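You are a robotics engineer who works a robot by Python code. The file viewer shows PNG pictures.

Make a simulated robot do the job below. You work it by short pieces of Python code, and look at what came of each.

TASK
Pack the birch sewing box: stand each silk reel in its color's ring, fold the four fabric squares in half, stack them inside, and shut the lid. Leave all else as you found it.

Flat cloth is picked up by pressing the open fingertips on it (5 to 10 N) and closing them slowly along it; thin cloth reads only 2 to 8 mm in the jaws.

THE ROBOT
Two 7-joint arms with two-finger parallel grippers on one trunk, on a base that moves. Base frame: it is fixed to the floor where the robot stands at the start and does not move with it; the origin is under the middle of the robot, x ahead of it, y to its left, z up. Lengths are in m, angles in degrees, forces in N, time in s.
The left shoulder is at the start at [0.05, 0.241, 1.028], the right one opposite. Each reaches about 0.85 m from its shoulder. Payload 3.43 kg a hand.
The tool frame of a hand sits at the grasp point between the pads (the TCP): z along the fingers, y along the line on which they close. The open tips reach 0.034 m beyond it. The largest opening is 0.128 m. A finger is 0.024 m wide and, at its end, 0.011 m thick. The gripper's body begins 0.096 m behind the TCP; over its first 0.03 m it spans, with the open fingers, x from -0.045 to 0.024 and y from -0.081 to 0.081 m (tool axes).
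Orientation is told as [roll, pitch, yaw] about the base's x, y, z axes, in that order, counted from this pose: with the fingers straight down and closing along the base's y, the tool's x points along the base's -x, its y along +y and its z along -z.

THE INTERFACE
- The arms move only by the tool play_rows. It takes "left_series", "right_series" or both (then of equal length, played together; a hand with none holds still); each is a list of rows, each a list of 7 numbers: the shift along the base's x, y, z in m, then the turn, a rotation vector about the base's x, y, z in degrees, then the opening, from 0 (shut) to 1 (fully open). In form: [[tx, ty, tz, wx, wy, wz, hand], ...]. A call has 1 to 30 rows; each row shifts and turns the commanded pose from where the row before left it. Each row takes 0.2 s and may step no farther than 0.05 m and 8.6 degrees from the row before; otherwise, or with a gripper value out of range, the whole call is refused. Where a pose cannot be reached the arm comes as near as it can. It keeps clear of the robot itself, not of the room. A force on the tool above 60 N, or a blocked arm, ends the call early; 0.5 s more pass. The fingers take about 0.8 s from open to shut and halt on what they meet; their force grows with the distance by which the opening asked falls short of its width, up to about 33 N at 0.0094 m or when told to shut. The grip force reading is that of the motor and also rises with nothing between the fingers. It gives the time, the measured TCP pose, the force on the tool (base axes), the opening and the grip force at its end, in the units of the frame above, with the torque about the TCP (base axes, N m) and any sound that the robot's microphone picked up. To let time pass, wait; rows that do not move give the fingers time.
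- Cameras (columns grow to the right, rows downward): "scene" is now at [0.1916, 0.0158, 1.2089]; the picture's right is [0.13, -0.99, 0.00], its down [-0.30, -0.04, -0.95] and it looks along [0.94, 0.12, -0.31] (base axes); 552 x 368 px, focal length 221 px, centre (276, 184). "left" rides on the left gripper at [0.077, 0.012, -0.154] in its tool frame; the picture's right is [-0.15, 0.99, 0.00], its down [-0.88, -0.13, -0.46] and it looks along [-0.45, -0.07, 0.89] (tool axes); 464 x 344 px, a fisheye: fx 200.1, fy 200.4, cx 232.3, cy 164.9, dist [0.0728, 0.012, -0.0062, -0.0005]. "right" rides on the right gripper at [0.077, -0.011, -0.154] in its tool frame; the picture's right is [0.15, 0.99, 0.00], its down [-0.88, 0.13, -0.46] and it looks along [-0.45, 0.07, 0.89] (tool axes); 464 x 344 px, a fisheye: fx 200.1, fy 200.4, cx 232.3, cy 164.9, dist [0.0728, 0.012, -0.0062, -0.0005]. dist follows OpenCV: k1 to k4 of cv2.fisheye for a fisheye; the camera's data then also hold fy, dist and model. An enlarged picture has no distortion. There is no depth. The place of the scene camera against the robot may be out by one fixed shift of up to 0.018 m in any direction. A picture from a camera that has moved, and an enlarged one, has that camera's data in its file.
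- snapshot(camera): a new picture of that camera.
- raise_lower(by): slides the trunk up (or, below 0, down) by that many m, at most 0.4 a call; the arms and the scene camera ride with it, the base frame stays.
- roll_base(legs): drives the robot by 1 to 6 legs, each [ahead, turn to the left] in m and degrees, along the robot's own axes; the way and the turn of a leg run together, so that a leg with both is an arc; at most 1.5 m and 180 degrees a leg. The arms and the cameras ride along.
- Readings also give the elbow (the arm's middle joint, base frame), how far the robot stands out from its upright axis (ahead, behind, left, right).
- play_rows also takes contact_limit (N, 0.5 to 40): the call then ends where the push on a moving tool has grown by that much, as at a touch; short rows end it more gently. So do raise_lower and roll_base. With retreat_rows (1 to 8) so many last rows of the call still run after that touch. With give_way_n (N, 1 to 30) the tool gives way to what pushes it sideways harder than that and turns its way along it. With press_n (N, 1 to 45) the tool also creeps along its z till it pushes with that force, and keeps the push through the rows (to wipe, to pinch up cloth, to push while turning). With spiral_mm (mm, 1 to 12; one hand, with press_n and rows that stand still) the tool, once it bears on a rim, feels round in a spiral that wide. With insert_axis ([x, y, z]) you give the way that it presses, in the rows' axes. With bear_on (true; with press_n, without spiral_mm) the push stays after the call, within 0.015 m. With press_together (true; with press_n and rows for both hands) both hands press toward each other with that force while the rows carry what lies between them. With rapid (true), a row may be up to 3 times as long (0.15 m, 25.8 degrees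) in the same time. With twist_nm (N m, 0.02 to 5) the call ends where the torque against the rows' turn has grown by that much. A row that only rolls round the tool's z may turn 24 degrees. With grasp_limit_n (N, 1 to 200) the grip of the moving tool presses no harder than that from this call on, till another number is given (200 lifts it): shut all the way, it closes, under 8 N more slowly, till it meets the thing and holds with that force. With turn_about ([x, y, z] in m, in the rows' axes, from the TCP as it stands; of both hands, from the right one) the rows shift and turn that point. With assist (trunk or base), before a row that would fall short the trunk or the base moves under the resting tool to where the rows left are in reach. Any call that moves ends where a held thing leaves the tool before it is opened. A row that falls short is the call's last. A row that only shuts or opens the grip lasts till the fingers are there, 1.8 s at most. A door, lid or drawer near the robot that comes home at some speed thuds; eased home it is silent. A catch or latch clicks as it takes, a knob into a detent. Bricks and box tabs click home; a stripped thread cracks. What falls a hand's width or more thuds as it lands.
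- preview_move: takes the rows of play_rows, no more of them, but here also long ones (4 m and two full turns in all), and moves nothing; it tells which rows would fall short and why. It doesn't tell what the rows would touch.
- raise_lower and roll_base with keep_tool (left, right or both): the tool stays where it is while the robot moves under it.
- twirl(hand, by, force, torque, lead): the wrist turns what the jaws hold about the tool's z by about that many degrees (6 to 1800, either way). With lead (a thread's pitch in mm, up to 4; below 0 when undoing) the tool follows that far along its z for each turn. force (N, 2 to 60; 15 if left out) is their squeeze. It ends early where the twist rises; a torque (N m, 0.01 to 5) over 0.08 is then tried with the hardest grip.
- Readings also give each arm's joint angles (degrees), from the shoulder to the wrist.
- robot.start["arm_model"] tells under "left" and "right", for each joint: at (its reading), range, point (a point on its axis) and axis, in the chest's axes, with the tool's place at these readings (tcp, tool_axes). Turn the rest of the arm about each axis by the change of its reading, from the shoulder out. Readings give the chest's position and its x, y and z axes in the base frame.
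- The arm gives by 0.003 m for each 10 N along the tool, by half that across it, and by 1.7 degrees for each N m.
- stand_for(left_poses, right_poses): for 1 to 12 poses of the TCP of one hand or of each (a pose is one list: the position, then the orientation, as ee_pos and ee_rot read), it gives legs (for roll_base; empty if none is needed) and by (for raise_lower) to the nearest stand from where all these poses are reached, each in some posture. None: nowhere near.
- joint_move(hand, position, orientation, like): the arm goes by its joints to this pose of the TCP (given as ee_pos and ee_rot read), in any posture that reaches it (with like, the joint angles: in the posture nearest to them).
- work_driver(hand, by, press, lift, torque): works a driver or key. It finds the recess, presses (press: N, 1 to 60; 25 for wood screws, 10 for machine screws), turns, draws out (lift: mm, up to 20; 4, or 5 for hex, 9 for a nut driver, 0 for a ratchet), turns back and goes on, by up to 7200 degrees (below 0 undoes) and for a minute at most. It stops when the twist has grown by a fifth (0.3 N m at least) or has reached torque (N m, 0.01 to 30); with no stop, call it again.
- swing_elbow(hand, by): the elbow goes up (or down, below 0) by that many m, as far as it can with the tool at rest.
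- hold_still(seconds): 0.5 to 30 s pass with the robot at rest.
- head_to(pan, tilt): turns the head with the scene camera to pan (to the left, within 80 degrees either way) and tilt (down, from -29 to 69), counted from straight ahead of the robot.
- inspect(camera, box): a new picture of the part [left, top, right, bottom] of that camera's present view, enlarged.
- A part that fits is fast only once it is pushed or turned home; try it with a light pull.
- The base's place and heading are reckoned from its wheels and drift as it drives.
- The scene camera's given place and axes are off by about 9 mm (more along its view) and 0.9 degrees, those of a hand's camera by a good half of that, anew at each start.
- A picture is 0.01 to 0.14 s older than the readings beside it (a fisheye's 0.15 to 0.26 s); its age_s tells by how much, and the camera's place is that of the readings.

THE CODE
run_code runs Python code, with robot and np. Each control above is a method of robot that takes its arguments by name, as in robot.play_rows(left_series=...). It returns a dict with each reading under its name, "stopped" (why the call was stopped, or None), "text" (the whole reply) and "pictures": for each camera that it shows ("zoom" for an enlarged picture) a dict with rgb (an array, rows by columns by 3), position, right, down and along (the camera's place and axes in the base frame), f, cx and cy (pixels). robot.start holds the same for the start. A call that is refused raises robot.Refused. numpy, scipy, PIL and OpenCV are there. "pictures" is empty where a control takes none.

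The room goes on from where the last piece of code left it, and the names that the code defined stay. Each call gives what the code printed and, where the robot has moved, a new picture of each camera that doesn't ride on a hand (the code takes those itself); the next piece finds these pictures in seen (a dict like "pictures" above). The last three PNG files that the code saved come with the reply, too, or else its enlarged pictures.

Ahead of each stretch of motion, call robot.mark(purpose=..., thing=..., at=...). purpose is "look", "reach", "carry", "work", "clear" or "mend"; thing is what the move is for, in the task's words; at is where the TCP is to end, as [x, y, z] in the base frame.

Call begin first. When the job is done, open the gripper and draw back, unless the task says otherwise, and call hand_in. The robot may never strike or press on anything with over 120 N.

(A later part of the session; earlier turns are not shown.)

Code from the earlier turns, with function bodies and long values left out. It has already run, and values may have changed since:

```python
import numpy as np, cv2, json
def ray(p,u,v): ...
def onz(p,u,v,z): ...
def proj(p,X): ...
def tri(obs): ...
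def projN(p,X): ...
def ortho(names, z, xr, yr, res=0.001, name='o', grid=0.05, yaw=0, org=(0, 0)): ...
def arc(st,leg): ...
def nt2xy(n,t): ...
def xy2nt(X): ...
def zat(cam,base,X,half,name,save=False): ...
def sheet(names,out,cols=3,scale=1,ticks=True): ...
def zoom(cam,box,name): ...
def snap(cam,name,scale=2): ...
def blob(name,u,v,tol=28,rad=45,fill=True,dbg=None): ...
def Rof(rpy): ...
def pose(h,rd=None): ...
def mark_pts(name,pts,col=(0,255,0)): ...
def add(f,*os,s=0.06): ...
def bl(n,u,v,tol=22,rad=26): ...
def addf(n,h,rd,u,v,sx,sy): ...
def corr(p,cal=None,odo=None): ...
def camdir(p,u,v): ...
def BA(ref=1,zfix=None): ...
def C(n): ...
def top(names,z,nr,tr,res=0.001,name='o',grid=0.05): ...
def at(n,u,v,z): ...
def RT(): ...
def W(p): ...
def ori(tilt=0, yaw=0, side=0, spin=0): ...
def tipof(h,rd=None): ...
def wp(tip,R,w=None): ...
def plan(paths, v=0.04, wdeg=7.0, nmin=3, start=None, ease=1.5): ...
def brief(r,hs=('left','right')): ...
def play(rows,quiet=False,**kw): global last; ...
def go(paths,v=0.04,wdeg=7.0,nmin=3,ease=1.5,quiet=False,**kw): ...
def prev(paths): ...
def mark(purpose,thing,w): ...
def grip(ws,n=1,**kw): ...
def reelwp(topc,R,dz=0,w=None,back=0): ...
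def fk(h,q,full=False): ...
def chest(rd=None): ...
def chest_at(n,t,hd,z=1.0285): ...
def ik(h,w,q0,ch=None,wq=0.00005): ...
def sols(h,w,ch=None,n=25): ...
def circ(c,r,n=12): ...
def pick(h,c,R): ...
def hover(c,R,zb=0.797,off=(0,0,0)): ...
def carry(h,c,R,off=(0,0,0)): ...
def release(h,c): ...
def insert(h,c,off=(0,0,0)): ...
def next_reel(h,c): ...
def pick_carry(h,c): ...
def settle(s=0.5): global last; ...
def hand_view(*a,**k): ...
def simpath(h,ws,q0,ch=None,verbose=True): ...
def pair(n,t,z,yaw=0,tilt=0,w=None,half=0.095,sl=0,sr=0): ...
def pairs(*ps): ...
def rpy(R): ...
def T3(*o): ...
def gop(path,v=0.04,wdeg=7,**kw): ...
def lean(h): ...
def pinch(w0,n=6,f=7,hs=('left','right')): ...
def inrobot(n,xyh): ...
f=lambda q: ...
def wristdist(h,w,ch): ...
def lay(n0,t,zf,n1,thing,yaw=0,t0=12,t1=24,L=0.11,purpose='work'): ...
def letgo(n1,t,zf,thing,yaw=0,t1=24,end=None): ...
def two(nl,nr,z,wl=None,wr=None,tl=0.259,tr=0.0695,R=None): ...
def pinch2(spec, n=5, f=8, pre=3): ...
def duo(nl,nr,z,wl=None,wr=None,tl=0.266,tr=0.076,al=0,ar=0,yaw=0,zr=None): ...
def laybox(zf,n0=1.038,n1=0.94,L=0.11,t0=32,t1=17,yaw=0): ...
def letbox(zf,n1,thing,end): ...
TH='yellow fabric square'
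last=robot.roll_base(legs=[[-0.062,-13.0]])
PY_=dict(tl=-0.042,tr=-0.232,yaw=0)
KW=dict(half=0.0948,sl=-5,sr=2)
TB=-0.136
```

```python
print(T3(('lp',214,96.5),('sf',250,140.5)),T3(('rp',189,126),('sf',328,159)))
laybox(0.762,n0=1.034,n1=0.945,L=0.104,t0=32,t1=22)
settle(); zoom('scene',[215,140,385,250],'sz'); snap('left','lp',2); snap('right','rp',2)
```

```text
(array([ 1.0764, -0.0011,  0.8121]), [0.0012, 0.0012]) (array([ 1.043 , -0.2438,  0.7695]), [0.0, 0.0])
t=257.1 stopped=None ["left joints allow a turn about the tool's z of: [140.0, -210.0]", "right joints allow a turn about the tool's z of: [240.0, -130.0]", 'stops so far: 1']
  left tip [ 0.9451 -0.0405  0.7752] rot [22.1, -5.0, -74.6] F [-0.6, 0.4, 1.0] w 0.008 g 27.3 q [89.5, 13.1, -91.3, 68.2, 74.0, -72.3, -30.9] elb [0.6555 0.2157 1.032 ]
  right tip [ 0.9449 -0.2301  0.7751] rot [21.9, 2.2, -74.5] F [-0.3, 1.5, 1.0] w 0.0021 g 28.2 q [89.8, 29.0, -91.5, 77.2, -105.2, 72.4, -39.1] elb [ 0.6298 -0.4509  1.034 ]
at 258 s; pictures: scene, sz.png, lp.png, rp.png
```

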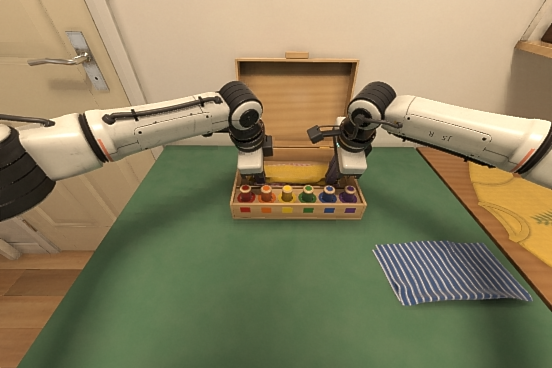

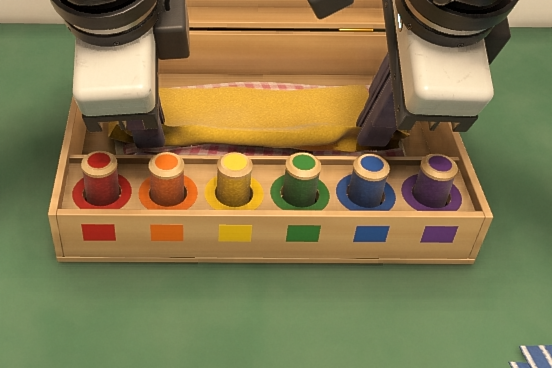

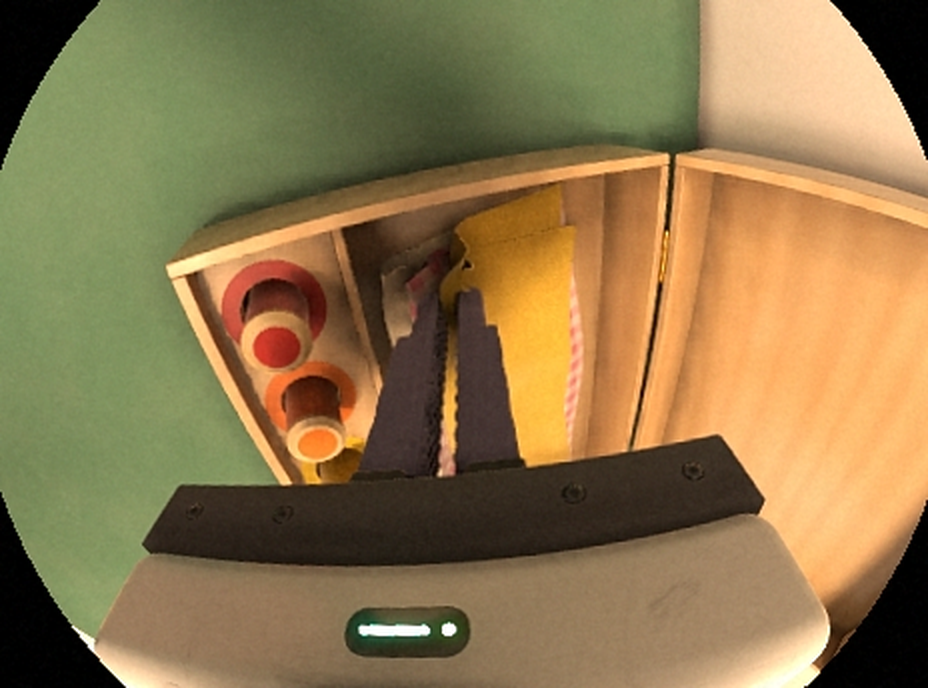

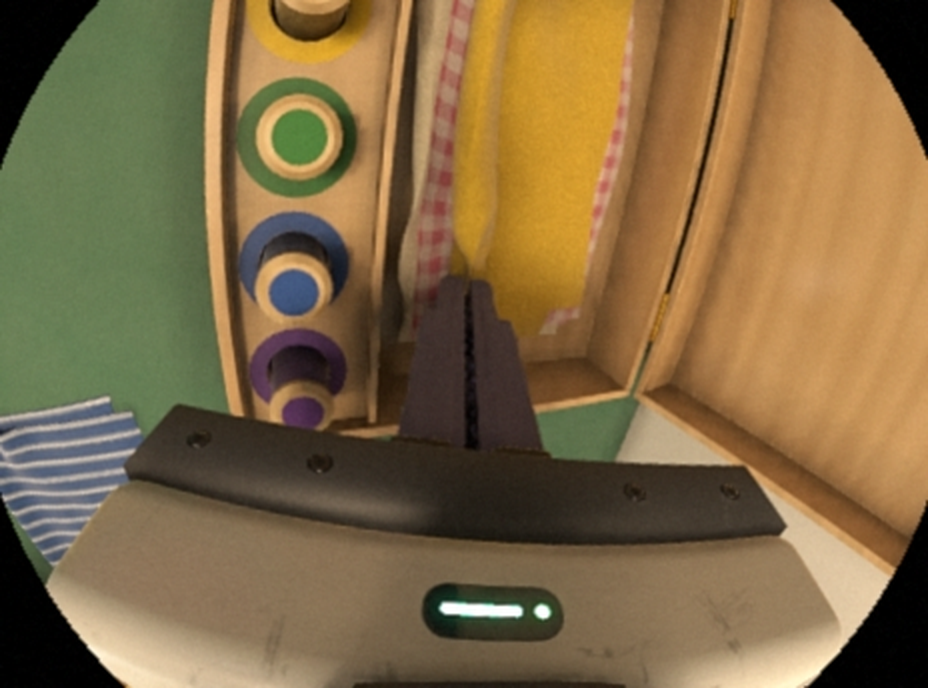

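```python
mark('clear',TH,pair(0.93,TB,0.86,tilt=10,**KW)['right'])
gop(pairs(pair(0.946,TB,0.7755,tilt=19,w=0.017,**KW)),nmin=3,quiet=True)
gop(pairs(pair(0.936,TB,0.776,tilt=11,w=0.017,**KW),pair(0.926,TB,0.777,tilt=7,w=0.017,**KW),pair(0.922,TB,0.80,tilt=6,w=0.017,**KW),pair(0.925,TB,0.855,tilt=10,w=0.017,**KW)),v=0.015)
settle(); zoom('scene',[225,150,375,240],'sz'); zoom('left',[170,70,330,230],'lz'); zoom('right',[190,10,350,170],'rz')
```

```text
t=261.0 stopped=None ["left joints allow a turn about the tool's z of: [120.0, -210.0]", "right joints allow a turn about the tool's z of: [220.0, -120.0]", 'stops so far: 1']
  left tip [ 0.9251 -0.0413  0.8552] rot [9.7, -4.9, -75.0] F [0.2, 0.5, -0.2] w 0.0169 g 0.0 q [96.0, 6.1, -83.0, 51.1, 86.4, -89.4, -44.8] elb [0.6576 0.1778 1.07  ]
  right tip [ 0.9246 -0.2308  0.8554] rot [10.1, 1.9, -75.0] F [0.2, 1.6, -2.0] w 0.0169 g 0.0 q [97.6, 22.6, -86.9, 63.0, -91.7, 89.7, -49.1] elb [ 0.6397 -0.4184  1.075 ]
at 262 s; pictures: scene, sz.png, lz.png, rz.png
```

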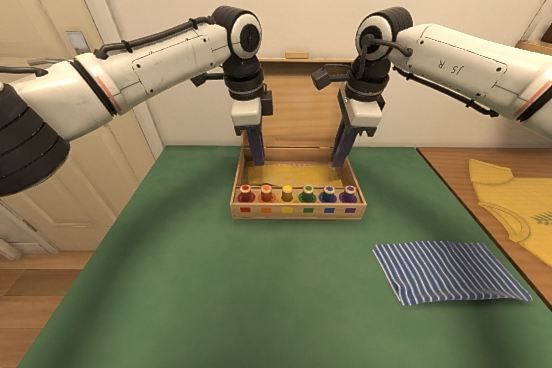

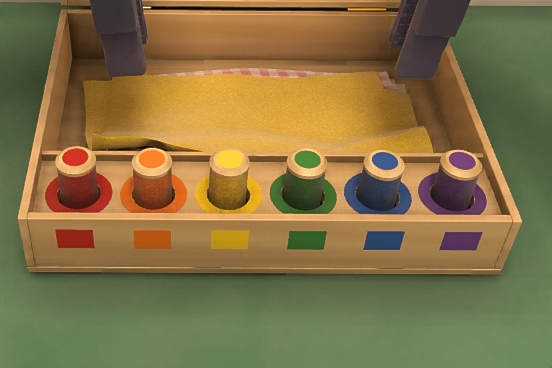

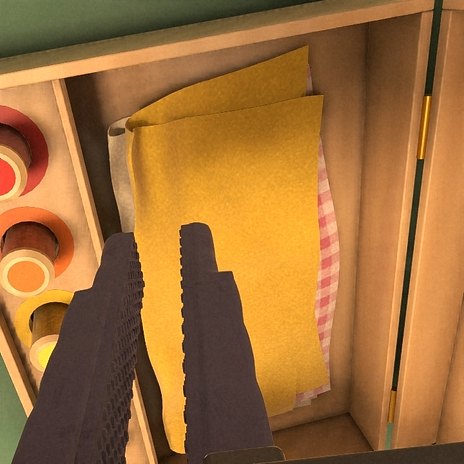

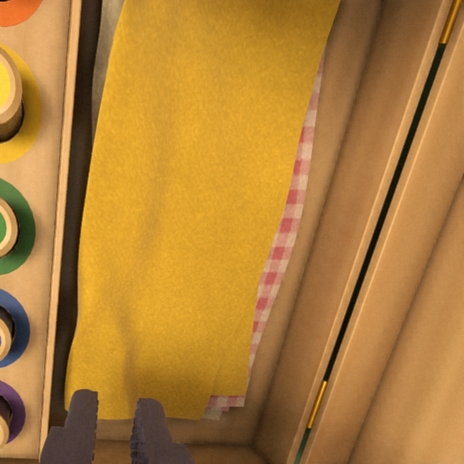

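```python
print('L',at('lz',307,46,.756),at('lz',324,95,.758),'R',at('rz',247,395,.756),at('rz',203,420,.758),'crease',T3(('lz',127,122),('sz',88,138)))
TH='blue striped fabric square'
mark('reach',TH,duo(0.65,0.655,0.743,tl=-0.342,tr=-0.532)['right'])
last=robot.roll_base(legs=[[0.0,-21.0]]); brief(last); print(last['robot x, y, heading'],xy2nt(np.array(last['chest position']))); STAND=5
settle(); zoom('scene',[250,190,460,330],'sp'); top(['sp'],0.742,(0.58,0.82),(-0.61,-0.25),0.0005,'o1',0.02)
```

```text
L [1.0253 0.0076 0.756 ] [ 1.0342 -0.0183  0.758 ] R [ 1.0436 -0.2441  0.756 ] [ 1.0135 -0.265   0.758 ] crease (array([ 0.9255, -0.0091,  0.7775]), [0.0009, 0.0009])
t=263.1 stopped=None ['stops so far: 1']
  left tip [ 0.8966 -0.2661  0.8547] rot [9.7, -4.8, -95.9] F [-0.3, 0.3, -0.2] w 0.0169 g 0.1 q [95.9, 6.1, -83.0, 51.1, 86.3, -89.4, -44.7] elb [0.725  0.0331 1.07  ]
  right tip [ 0.8288 -0.4429  0.8547] rot [10.1, 1.9, -95.8] F [1.5, 0.2, 0.0] w 0.0169 g 0.1 q [97.5, 22.6, -86.9, 63.0, -91.6, 89.6, -49.2] elb [ 0.4958 -0.5171  1.075 ]
[0.3107, 0.0043, -5.7] [ 0.2991 -0.0761  1.0355]
at 264 s; pictures: scene, sp.png, o1.png
```

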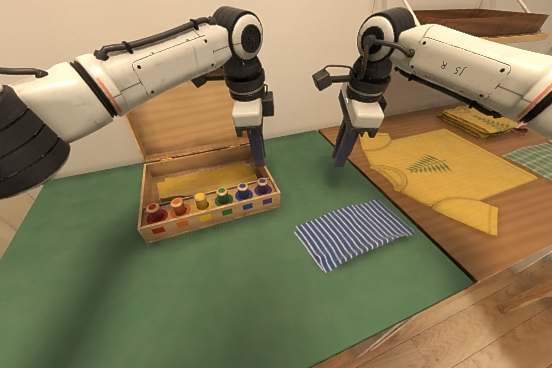

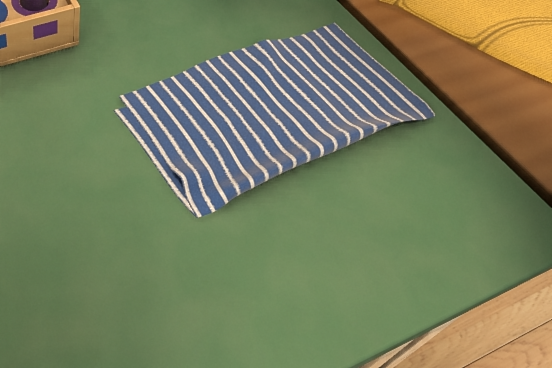

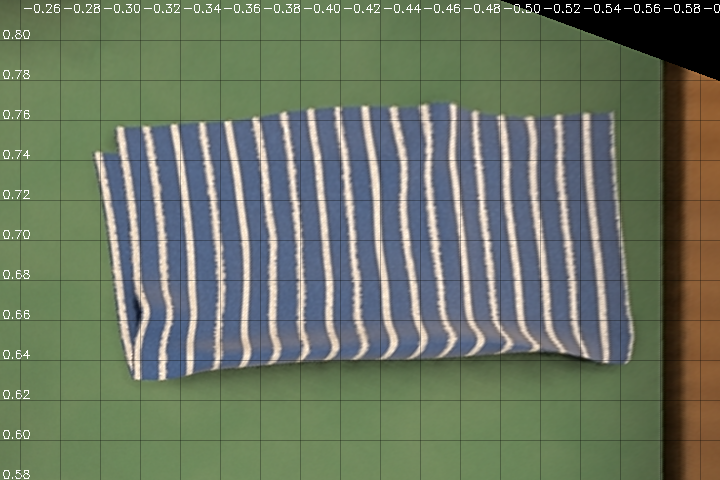

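```python
PB=dict(tl=-0.344,tr=-0.534,yaw=2.0)
gop(pairs(pair(0.75,-0.41,0.845,yaw=-8,tilt=5,w=0.03),pair(0.66,-0.437,0.80,yaw=1,tilt=2,w=0.03),duo(0.640,0.648,0.768,0.03,0.03,al=1.3,ar=1.3,**PB)))
settle(); zoom('left',[170,90,290,210],'lz'); zoom('right',[170,70,290,190],'rz')
top(['lz'],0.747,(0.60,0.68),(-0.39,-0.29),0.00025,'o1',0.01); top(['rz'],0.747,(0.60,0.68),(-0.58,-0.48),0.00025,'o2',0.01);
```

```text
t=266.0 stopped=None ["left joints allow a turn about the tool's z of: [180.0, -160.0]", "right joints allow a turn about the tool's z of: [240.0, -100.0]", 'stops so far: 1']
  left tip [ 0.6399 -0.3443  0.7677] rot [1.3, 0.1, -72.9] F [0.8, 1.0, 0.4] w 0.0291 g 0.1 q [89.3, -10.8, -87.1, 72.0, 87.1, -93.0, 15.5] elb [ 0.685  -0.0493  1.024 ]
  right tip [ 0.6475 -0.5334  0.7677] rot [1.3, 0.2, -72.8] F [0.4, 0.8, 0.3] w 0.0291 g 0.1 q [89.9, 55.5, -88.0, 95.9, -90.0, 90.6, -72.5] elb [ 0.3519 -0.6158  1.028 ]
at 267 s; pictures: scene, rz.png, o1.png, o2.png
```

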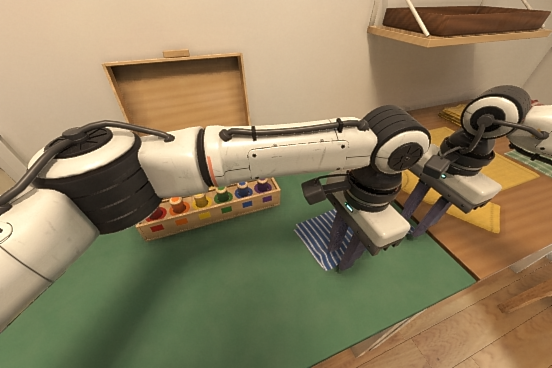

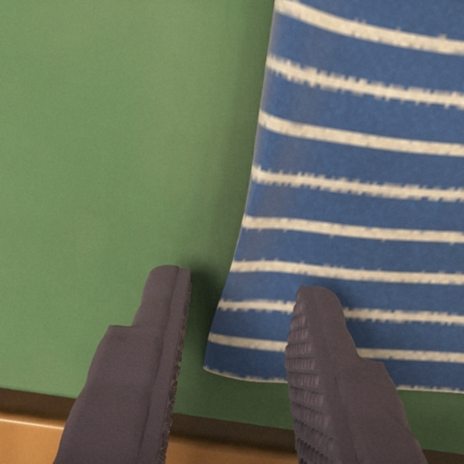

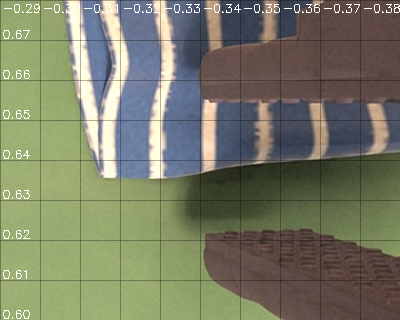

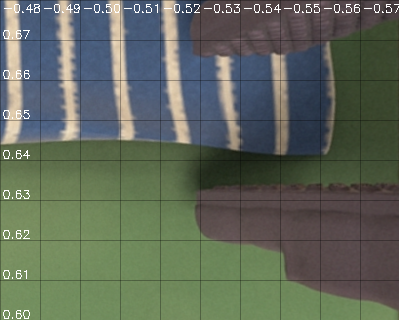

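```python
PB=dict(tl=-0.341,tr=-0.531,yaw=2.0)
gop(pairs(duo(0.645,0.650,0.7445,0.03,0.03,al=1.3,ar=1.3,**PB)),v=0.012,quiet=True)
r=pinch2({'left':(0.03,0.007),'right':(0.03,0.013)},f=7)
zoom('left',[190,80,330,200],'lz0'); zoom('right',[190,70,350,210],'rz0')
if not r['stopped']:
    mark('carry',TH,pair(0.94,-0.136,0.785,tilt=20)['right'])
    a,b=tipof('left')[0],tipof('right')[0]
    gop(pairs(duo(a+0.001,b,0.749,0,0,al=1,ar=1,**PB),duo(0.665,0.67,0.785,0,0,al=2,ar=2,**PB)),v=0.01)
settle(); zoom('left',[190,80,330,200],'lz'); zoom('right',[190,70,350,210],'rz'); sheet(['lz0','rz0','lz','rz'],'sh',cols=2)
```

```text
t=270.0 stopped=None ["left joints allow a turn about the tool's z of: [180.0, -160.0]", "right joints allow a turn about the tool's z of: [240.0, -100.0]", 'stops so far: 1']
  left tip [ 0.6503 -0.3413  0.7413] rot [1.2, -0.3, -72.8] F [-1.3, -4.2, 6.0] w 0.0021 g 28.3 q [86.4, -9.5, -88.7, 71.6, 84.9, -90.7, 13.9] elb [ 0.6888 -0.0431  1.009 ]
  right tip [ 0.6619 -0.5308  0.7411] rot [1.1, -0.4, -72.8] F [-4.1, -0.7, 8.5] w 0.007 g 5.0 q [87.1, 52.4, -88.9, 92.6, -92.5, 87.9, -72.6] elb [ 0.3677 -0.6108  1.017 ]
t=271.6 stopped=None ["left joints allow a turn about the tool's z of: [180.0, -160.0]", "right joints allow a turn about the tool's z of: [240.0, -90.0]", 'stops so far: 1']
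  left tip [ 0.6669 -0.3397  0.7814] rot [1.9, 0.6, -72.8] F [-0.6, -0.6, -1.0] w 0.0021 g 28.3 q [90.2, -9.8, -85.6, 68.9, 86.9, -95.1, 11.4] elb [ 0.6885 -0.0441  1.03  ]
  right tip [ 0.6715 -0.5316  0.7818] rot [1.8, 0.0, -72.8] F [-0.6, 0.4, -1.1] w 0.0019 g 31.2 q [90.7, 51.3, -86.6, 90.9, -90.0, 92.2, -73.4] elb [ 0.3733 -0.6092  1.031 ]
at 272 s; pictures: scene, lz.png, rz.png, sh.png
```

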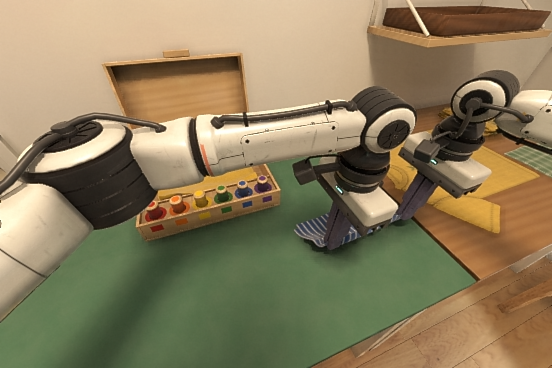

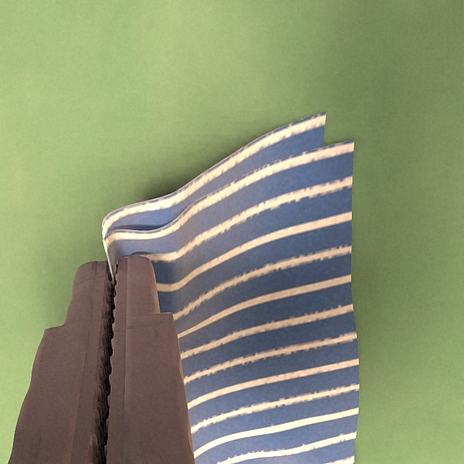

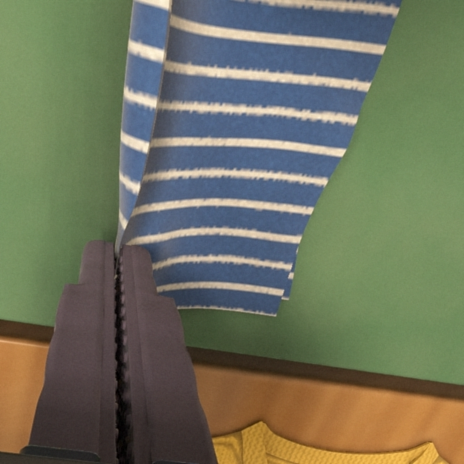

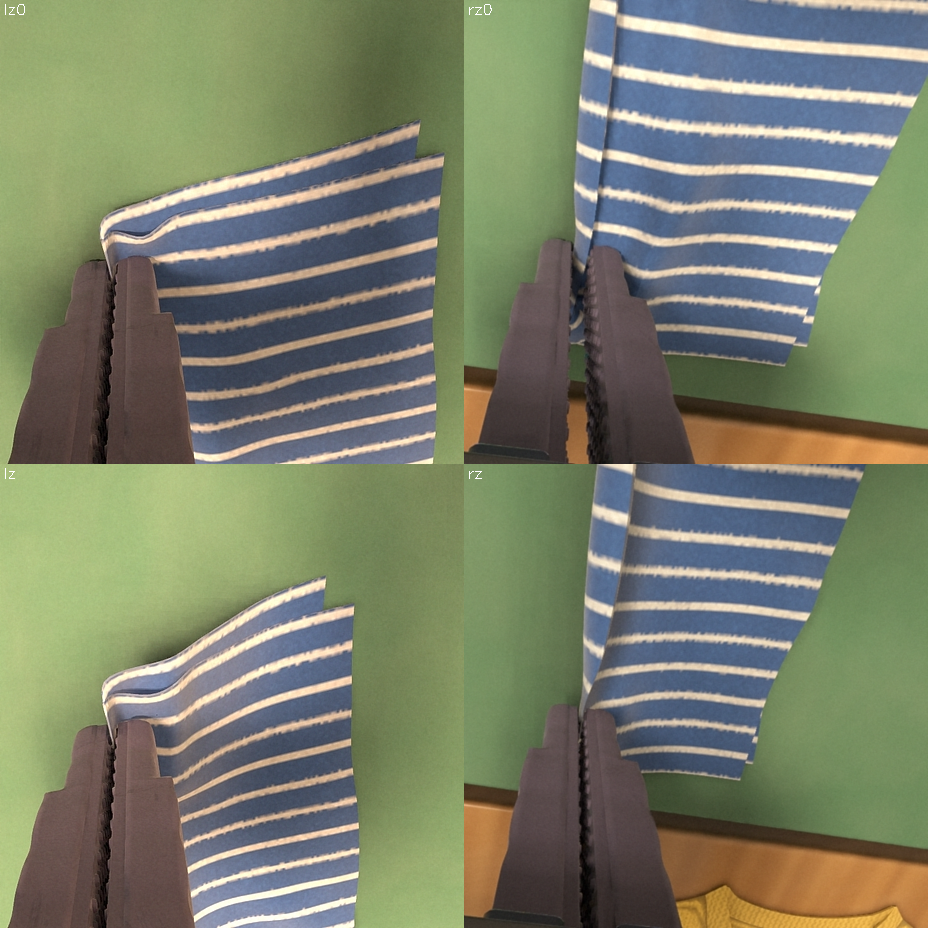

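```python
gop(pairs(pair(0.70,-0.425,0.865,yaw=-2,tilt=7),pair(0.73,-0.37,0.945,yaw=-12,tilt=12),pair(0.744,-0.312,0.97,yaw=-21,tilt=14)),v=0.026,quiet=True)
print(last['left_width'],last['right_width'],last['stopped'])
assert not last['stopped'] and last['left_width']>0.001 and last['right_width']>0.001
last=robot.roll_base(legs=[[0.0,21.0]]); brief(last); print(last['robot x, y, heading'],xy2nt(np.array(last['chest position']))); STAND=6
settle(); zoom('scene',[200,90,420,240],'sb'); snap('left','lp',2)
```

```text
0.0021 0.0019 None
t=276.6 stopped=None ['stops so far: 1']
  left tip [ 0.7989 -0.0427  0.9697] rot [14.1, 0.0, -74.8] F [-1.7, -0.1, 0.0] w 0.0021 g 28.4 q [112.2, 15.1, -82.2, 83.6, 96.8, -100.6, -20.4] elb [0.6295 0.2269 1.146 ]
  right tip [ 0.7991 -0.2322  0.9697] rot [14.3, 0.2, -74.8] F [1.2, 0.8, 0.3] w 0.0019 g 32.0 q [111.3, 35.1, -81.1, 94.9, -82.9, 102.2, -28.9] elb [ 0.595  -0.4798  1.128 ]
[0.3081, 0.0019, 15.4] [ 0.2991 -0.0766  1.0286]
at 277 s; pictures: scene, sb.png, lp.png
```

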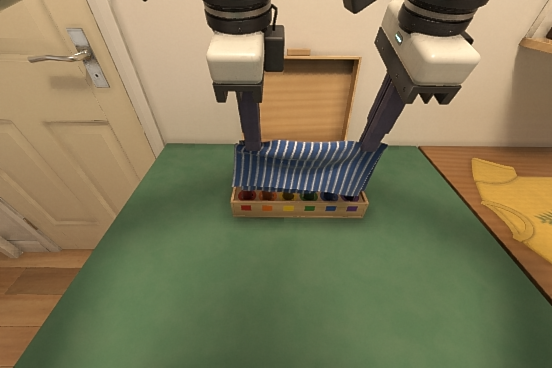

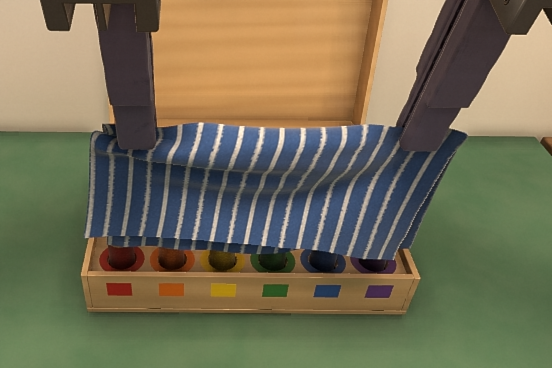

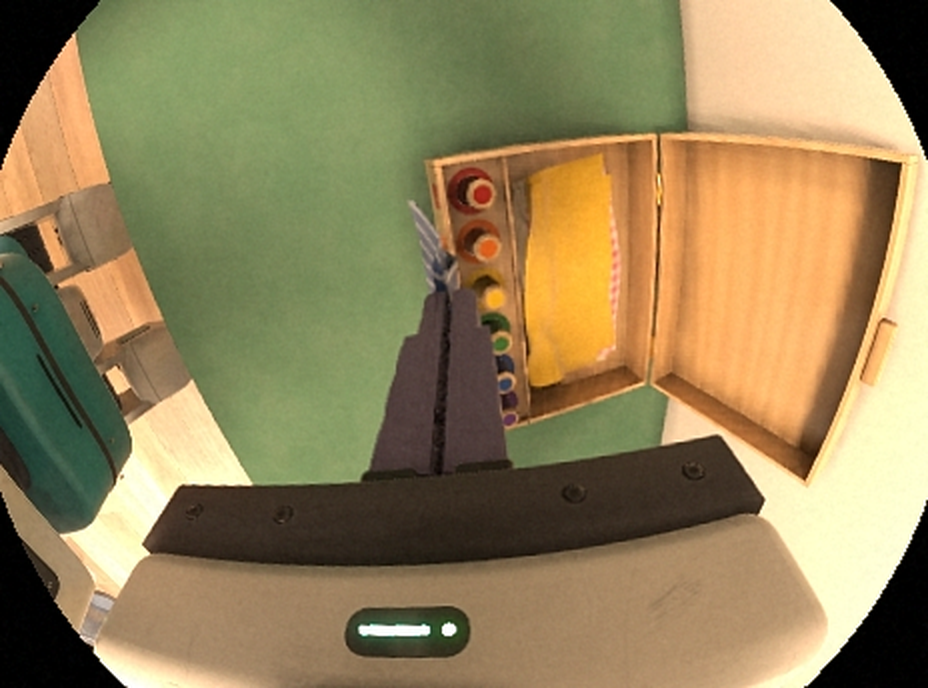

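```python
print(at('sb',80,273,.7915),at('sb',420,277,.7915))
zoom('left',[390,60,464,260],'lidL'); zoom('left',[410,140,464,210],'tabL'); zoom('scene',[270,35,380,108],'tabS')
mark('carry',TH,pair(0.948,-0.136,0.787,tilt=22)['right'])
gop(pairs(pair(0.90,TB,0.965,tilt=22,half=0.095,sl=-3,sr=1),pair(1.0,TB,0.945,tilt=29,**KW),pair(1.04,TB,0.905,tilt=33,**KW)),v=0.03,quiet=True)
laybox(0.773,n0=1.04,n1=0.948,L=0.098,t0=32,t1=22)
settle(); zoom('scene',[215,140,385,250],'sz'); snap('left','lp',2); snap('right','rp',2)
```

```text
[0.8367 0.0254 0.7915] [ 0.8354 -0.297   0.7915]
t=282.6 stopped=None ["left joints allow a turn about the tool's z of: [140.0, -210.0]", "right joints allow a turn about the tool's z of: [240.0, -130.0]", 'stops so far: 1']
  left tip [ 0.9478 -0.0402  0.7864] rot [22.0, -4.9, -74.7] F [0.0, 0.4, 0.5] w 0.0021 g 28.1 q [92.1, 12.5, -92.4, 67.0, 77.0, -72.7, -32.1] elb [0.6557 0.2125 1.04  ]
  right tip [ 0.9475 -0.2312  0.7867] rot [22.1, 1.9, -74.9] F [0.5, -0.7, 0.4] w 0.0019 g 31.9 q [90.9, 28.9, -90.1, 76.9, -104.9, 74.6, -39.4] elb [ 0.6303 -0.449   1.034 ]
at 283 s; pictures: scene, sz.png, lp.png, rp.png
```

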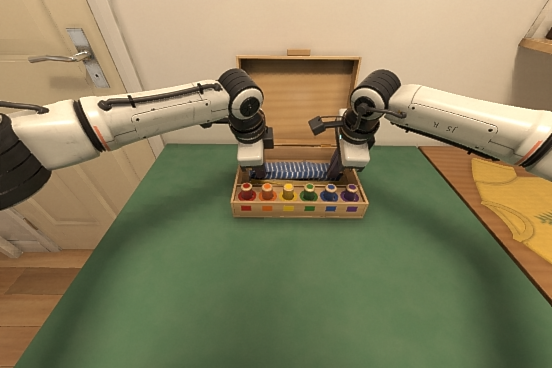

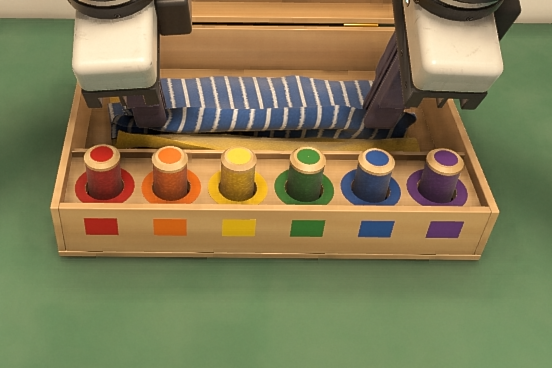

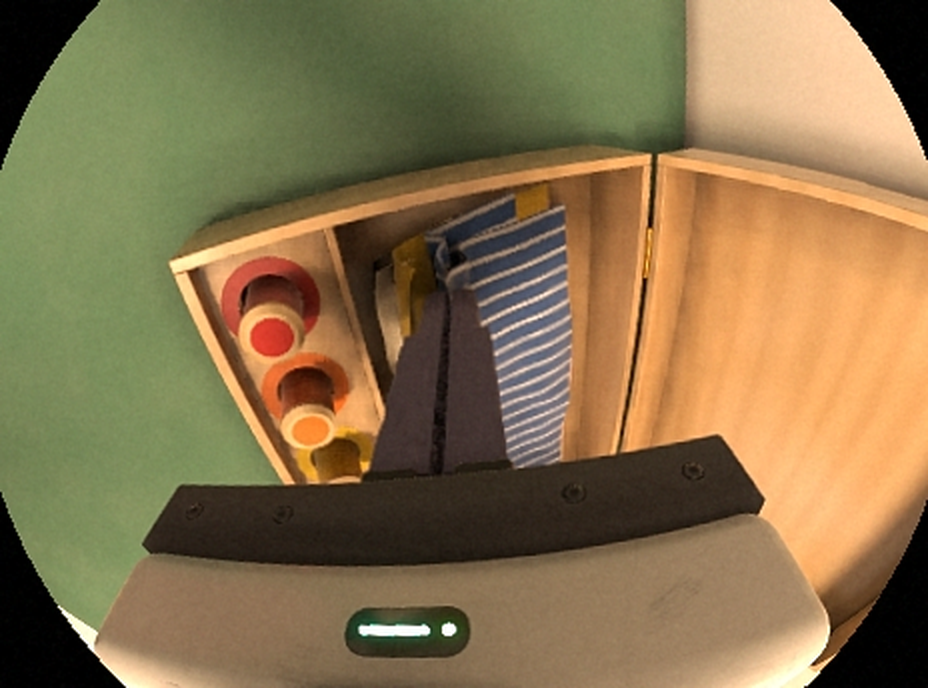

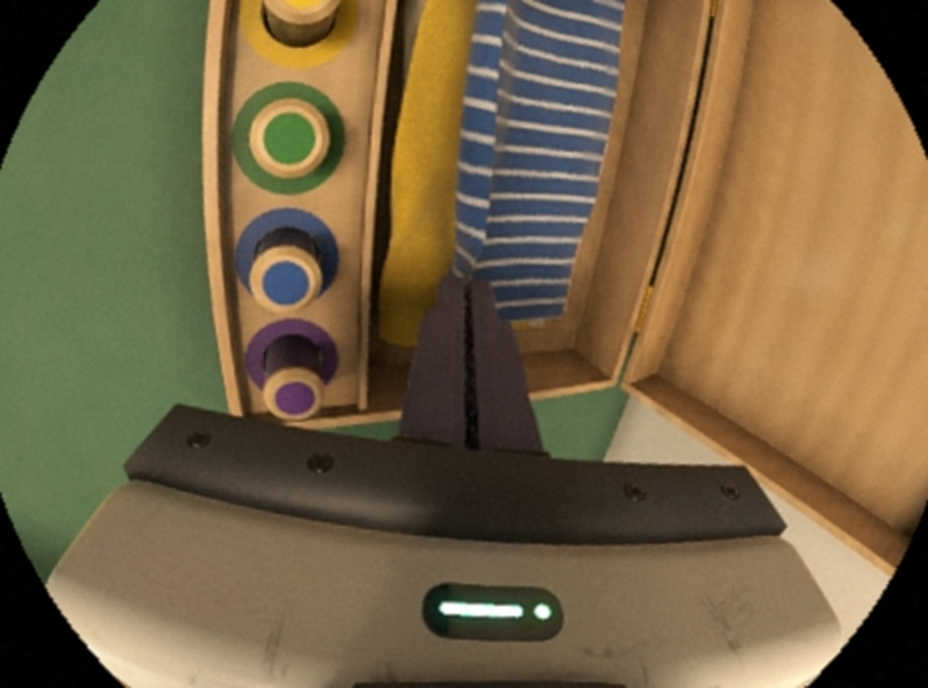

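```python
mark('clear',TH,pair(0.93,TB,0.87,tilt=10,**KW)['right'])
gop(pairs(pair(0.95,TB,0.786,tilt=19,w=0.017,**KW)),nmin=3,quiet=True)
gop(pairs(pair(0.939,TB,0.785,tilt=11,w=0.017,**KW),pair(0.927,TB,0.785,tilt=7,w=0.017,**KW),pair(0.922,TB,0.805,tilt=6,w=0.017,**KW),pair(0.925,TB,0.865,tilt=10,w=0.017,**KW)),v=0.015)
settle(); zoom('scene',[225,150,375,240],'sz'); zoom('left',[170,70,330,230],'lz'); zoom('right',[190,10,350,170],'rz')
```

```text
t=286.3 stopped=None ["left joints allow a turn about the tool's z of: [120.0, -210.0]", "right joints allow a turn about the tool's z of: [220.0, -120.0]", 'stops so far: 1']
  left tip [ 0.9258 -0.0407  0.8651] rot [10.2, -5.3, -74.9] F [-1.0, 0.4, -0.6] w 0.0169 g 0.0 q [99.0, 6.2, -86.0, 50.7, 90.4, -88.6, -44.9] elb [0.6547 0.1786 1.079 ]
  right tip [ 0.9255 -0.2309  0.8648] rot [9.6, 2.2, -74.7] F [0.2, 1.4, -1.6] w 0.0173 g 0.0 q [98.5, 22.0, -85.4, 61.0, -91.2, 91.8, -50.6] elb [ 0.6407 -0.4145  1.074 ]
at 287 s; pictures: scene, sz.png, lz.png, rz.png
```

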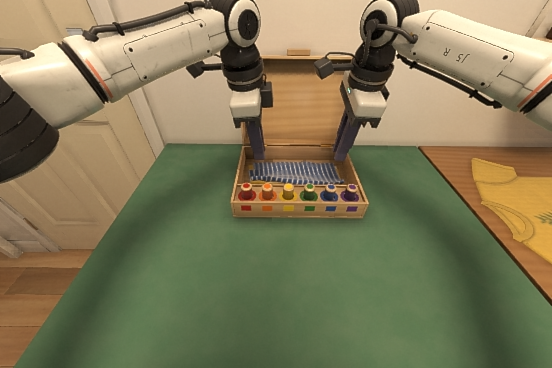

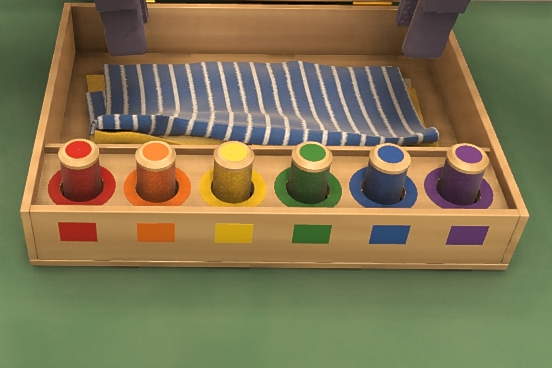

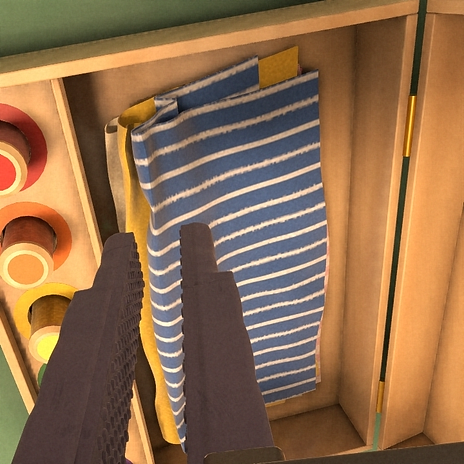

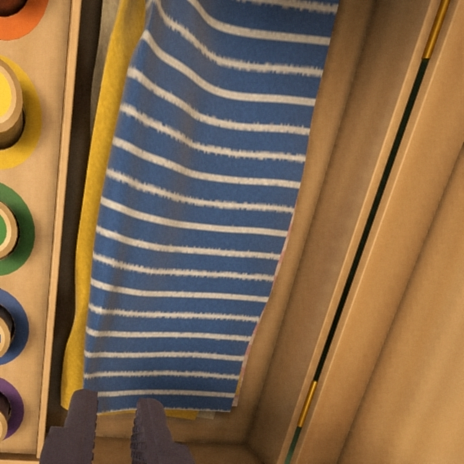

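```python
print('Ltop',T3(('lz',318,71),('sz',104,64)),'Lbot',T3(('lz',258,56),('sz',86,92)),'R',T3(('rz',230,411),('sz',399,66)))
print('crease L',T3(('lz',132,129),('sz',97,116)),'crease R',T3(('rz',85,412),('sz',437,129)))
zoom('left',[200,80,300,160],'lz2'); zoom('scene',[240,160,290,193],'sz2'); sheet(['lidL','tabL','tabS'],'sh',cols=3)
```

```text
Ltop (array([ 1.0387, -0.0093,  0.7537]), [0.0005, 0.0005]) Lbot (array([1.0058, 0.0031, 0.7495]), [0.0006, 0.0006]) R (array([ 1.0401, -0.26  ,  0.7537]), [0.0003, 0.0003])
crease L (array([ 0.9289, -0.0138,  0.7884]), [0.0021, 0.0021]) crease R (array([ 0.9246, -0.2595,  0.7837]), [0.001, 0.001])
at 287 s; pictures: lz2.png, sz2.png, sh.png
```

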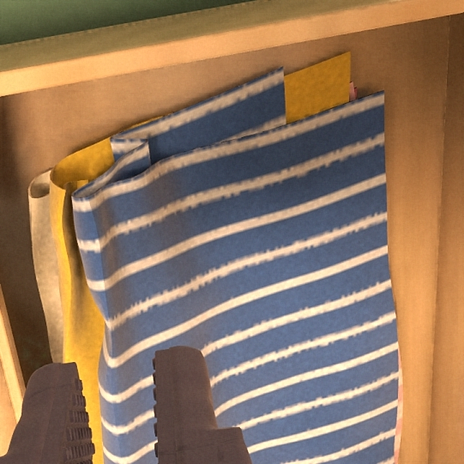

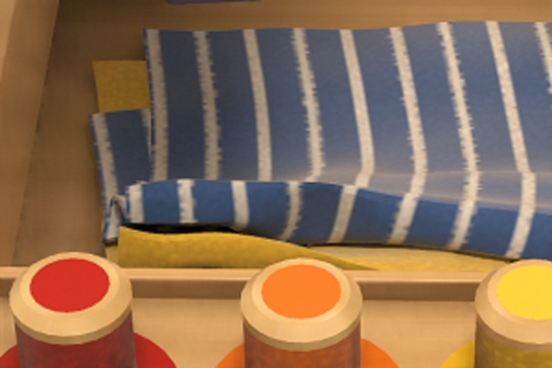

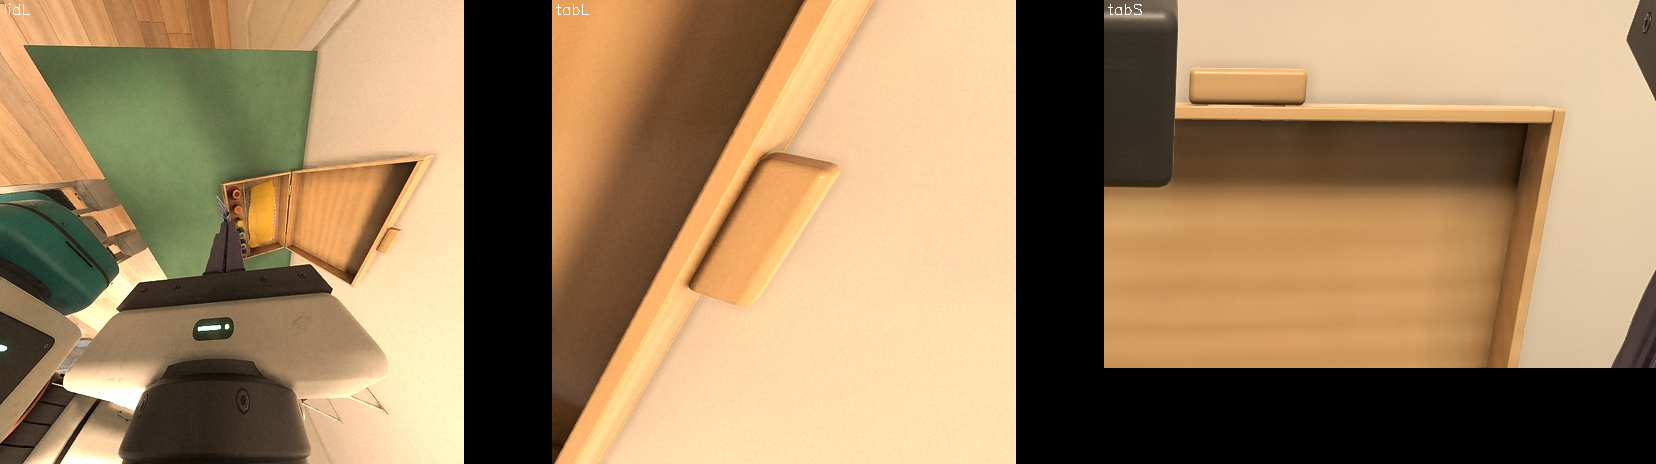

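```python
for nm,a,b in (('base L',(214,157),(86,104)),('top L',(274,176),(86,72)),('base R',(139,286),(201,104)),('top R',(193,303),(202,72))): print(nm,T3(('tabL',)+a,('tabS',)+b))
print('lid TR',T3(('lidL',353,285),('tabS',460,111)))
snap('scene','sf',2); snap('left','lp',2); snap('right','rp',2)
```

```text
base L (array([ 1.1353, -0.107 ,  1.0277]), [0.0007, 0.0007])
top L (array([ 1.1307, -0.1063,  1.0432]), [0.0006, 0.0006])
base R (array([ 1.1376, -0.1669,  1.0274]), [0.0011, 0.0011])
top R (array([ 1.1391, -0.166 ,  1.0414]), [0.0013, 0.0013])
lid TR (array([ 1.1342, -0.3012,  1.0248]), [0.0023, 0.0023])
at 287 s; pictures: sf.png, lp.png, rp.png
```

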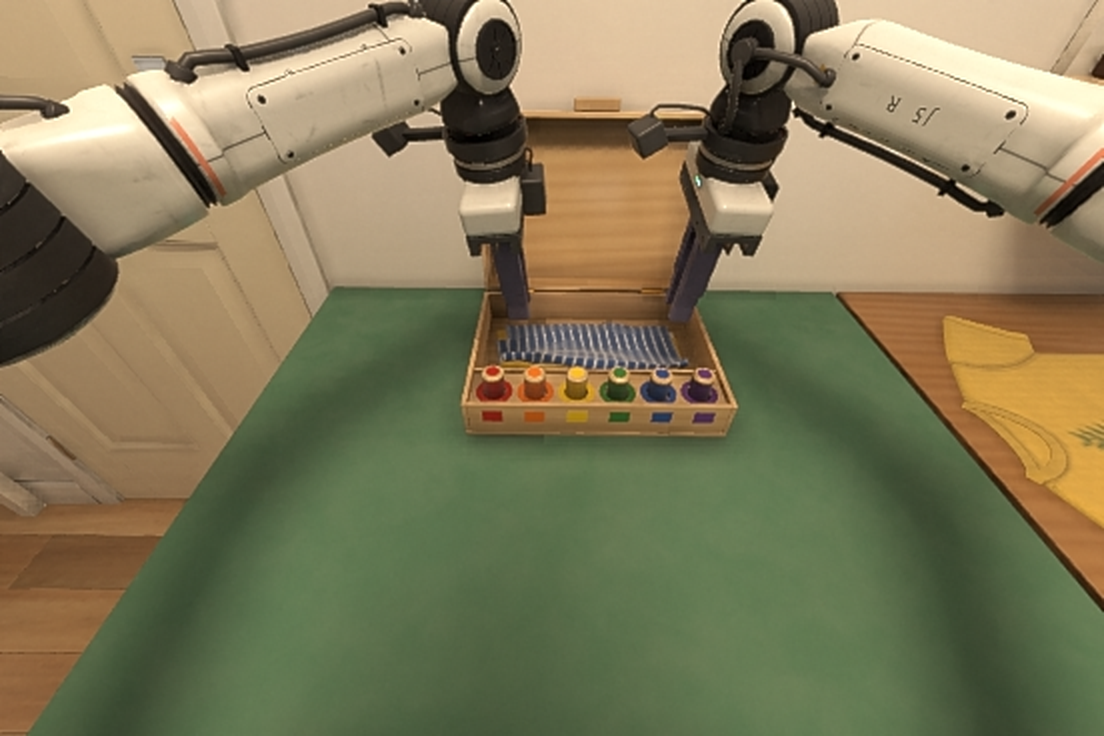

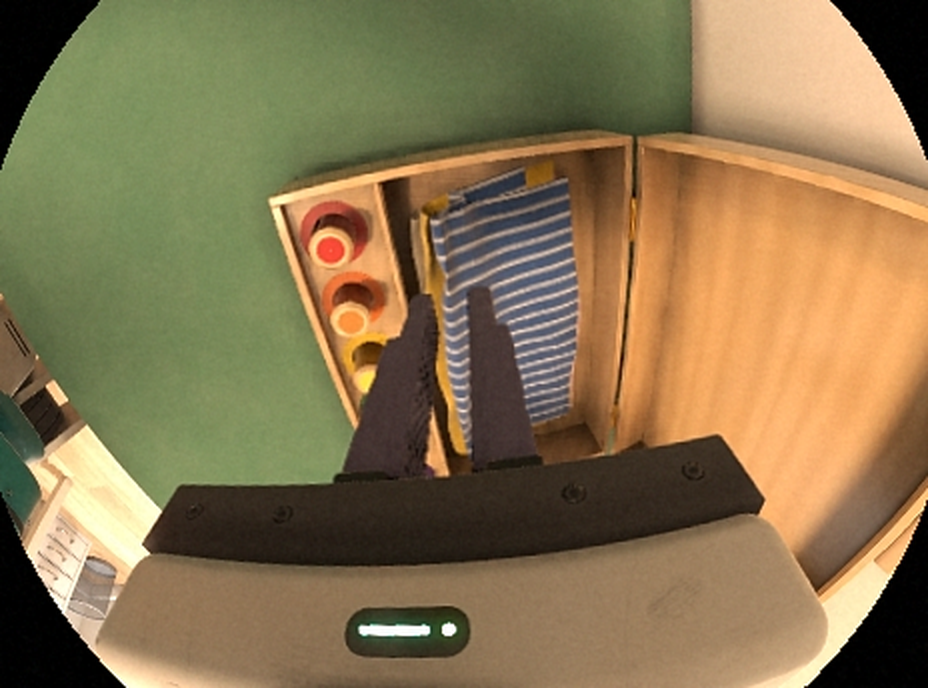

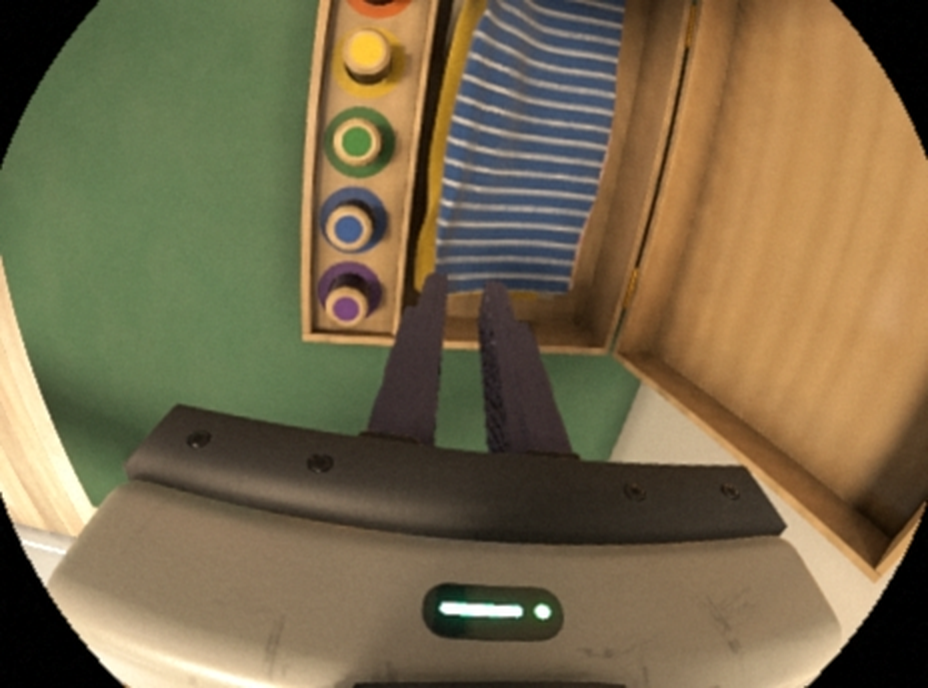

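```python
zoom('left',[290,80,340,130],'hl'); zoom('right',[290,120,340,170],'hr'); zoom('scene',[240,130,360,160],'hs')
HN=np.array([1.078,0.792]); TC=np.array([1.1425,1.0345]); TT=-0.137
def lidwp(d,tilt,spin,w=None,back=0,up=0,side=0):
    a=np.radians(d); v=TC-HN; c=HN+np.array([v[0]*np.cos(a)-v[1]*np.sin(a),v[0]*np.sin(a)+v[1]*np.cos(a)])
    b=np.radians(tilt); p=c+(0.005-back)*np.array([np.sin(b),-np.cos(b)])+(0.0072+up)*np.array([np.cos(b),np.sin(b)])
    return wp([p[0],TT,p[1]],ori(tilt,0,side,spin),w)
for spin,t0,t1 in ((0,66,74),(-179,66,86)):
    print(spin); ws=[wp([0.98,-0.18,0.97],ori(40,0,0,(spin-90)/2))]+[lidwp(d,t0+(t1-t0)*d/104,spin) for d in (0,25,50,75,90,104)]
    simpath('right',ws,last['right_joint angles']); prev({'right':ws})
```

```text
0
   right [ 0.98 -0.18  0.97] err 0.0000 [ 108.   22.  -89.   78. -109.   78.  -77.] [ 0.63 -0.42  1.12]
   right [ 1.15  -0.137  1.039] err 0.0002 [ 105.   -1. -100.   34. -120.   46. -128.] [ 0.65 -0.29  1.11]
   right [ 1.041 -0.137  1.044] err 0.0001 [ 112.   17. -101.   81. -134.   64. -102.] [ 0.63 -0.39  1.14]
   right [ 0.941 -0.137  1.002] err 0.0000 [ 112.   24. -102.  109. -143.   78.  -85.] [ 0.62 -0.43  1.13]
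   right [ 0.867 -0.137  0.922] err 0.0000 [ 105.   23. -108.  125. -156.   92.  -71.] [ 0.63 -0.42  1.1 ]
   right [ 0.842 -0.137  0.862] err 0.0000 [ 100.   19. -118.  127. -164.   97.  -60.] [ 0.65 -0.4   1.07]
   right [ 0.834 -0.137  0.801] err 0.0001 [ 103.    7. -135.  123. -164.   97.  -41.] [ 0.65 -0.34  1.08]
every row is in reach
-179
   right [ 0.98 -0.18  0.97] err 0.0001 [ 102.   22.  -80.   78. -116.   83.   10.] [ 0.64 -0.41  1.09]
   right [ 1.15  -0.137  1.039] err 0.0001 [  99.   -1.  -81.   34. -136.   51.   46.] [ 0.65 -0.29  1.08]
   right [ 1.041 -0.137  1.044] err 0.0001 [  97.   18.  -81.   83. -149.   72.   69.] [ 0.65 -0.4   1.07]
   right [ 0.94  -0.137  1.003] err 0.0000 [  92.   26.  -84.  111. -161.   87.   83.] [ 0.64 -0.43  1.04]
   right [ 0.867 -0.137  0.923] err 0.0002 [ 109.   18. -120.  125. -164.   96.  120.] [ 0.64 -0.4   1.12]
   right [ 0.841 -0.137  0.863] err 0.0001 [ 110.    3. -137.  125. -164.  103.  142.] [ 0.65 -0.32  1.12]
   right [ 0.833 -0.137  0.803] err 0.0018 [ 102.   -7. -147.  118. -164.  107.  153.] [ 0.65 -0.27  1.08]
every row is in reach
at 287 s; pictures: scene, hl.png, hr.png, hs.png
```

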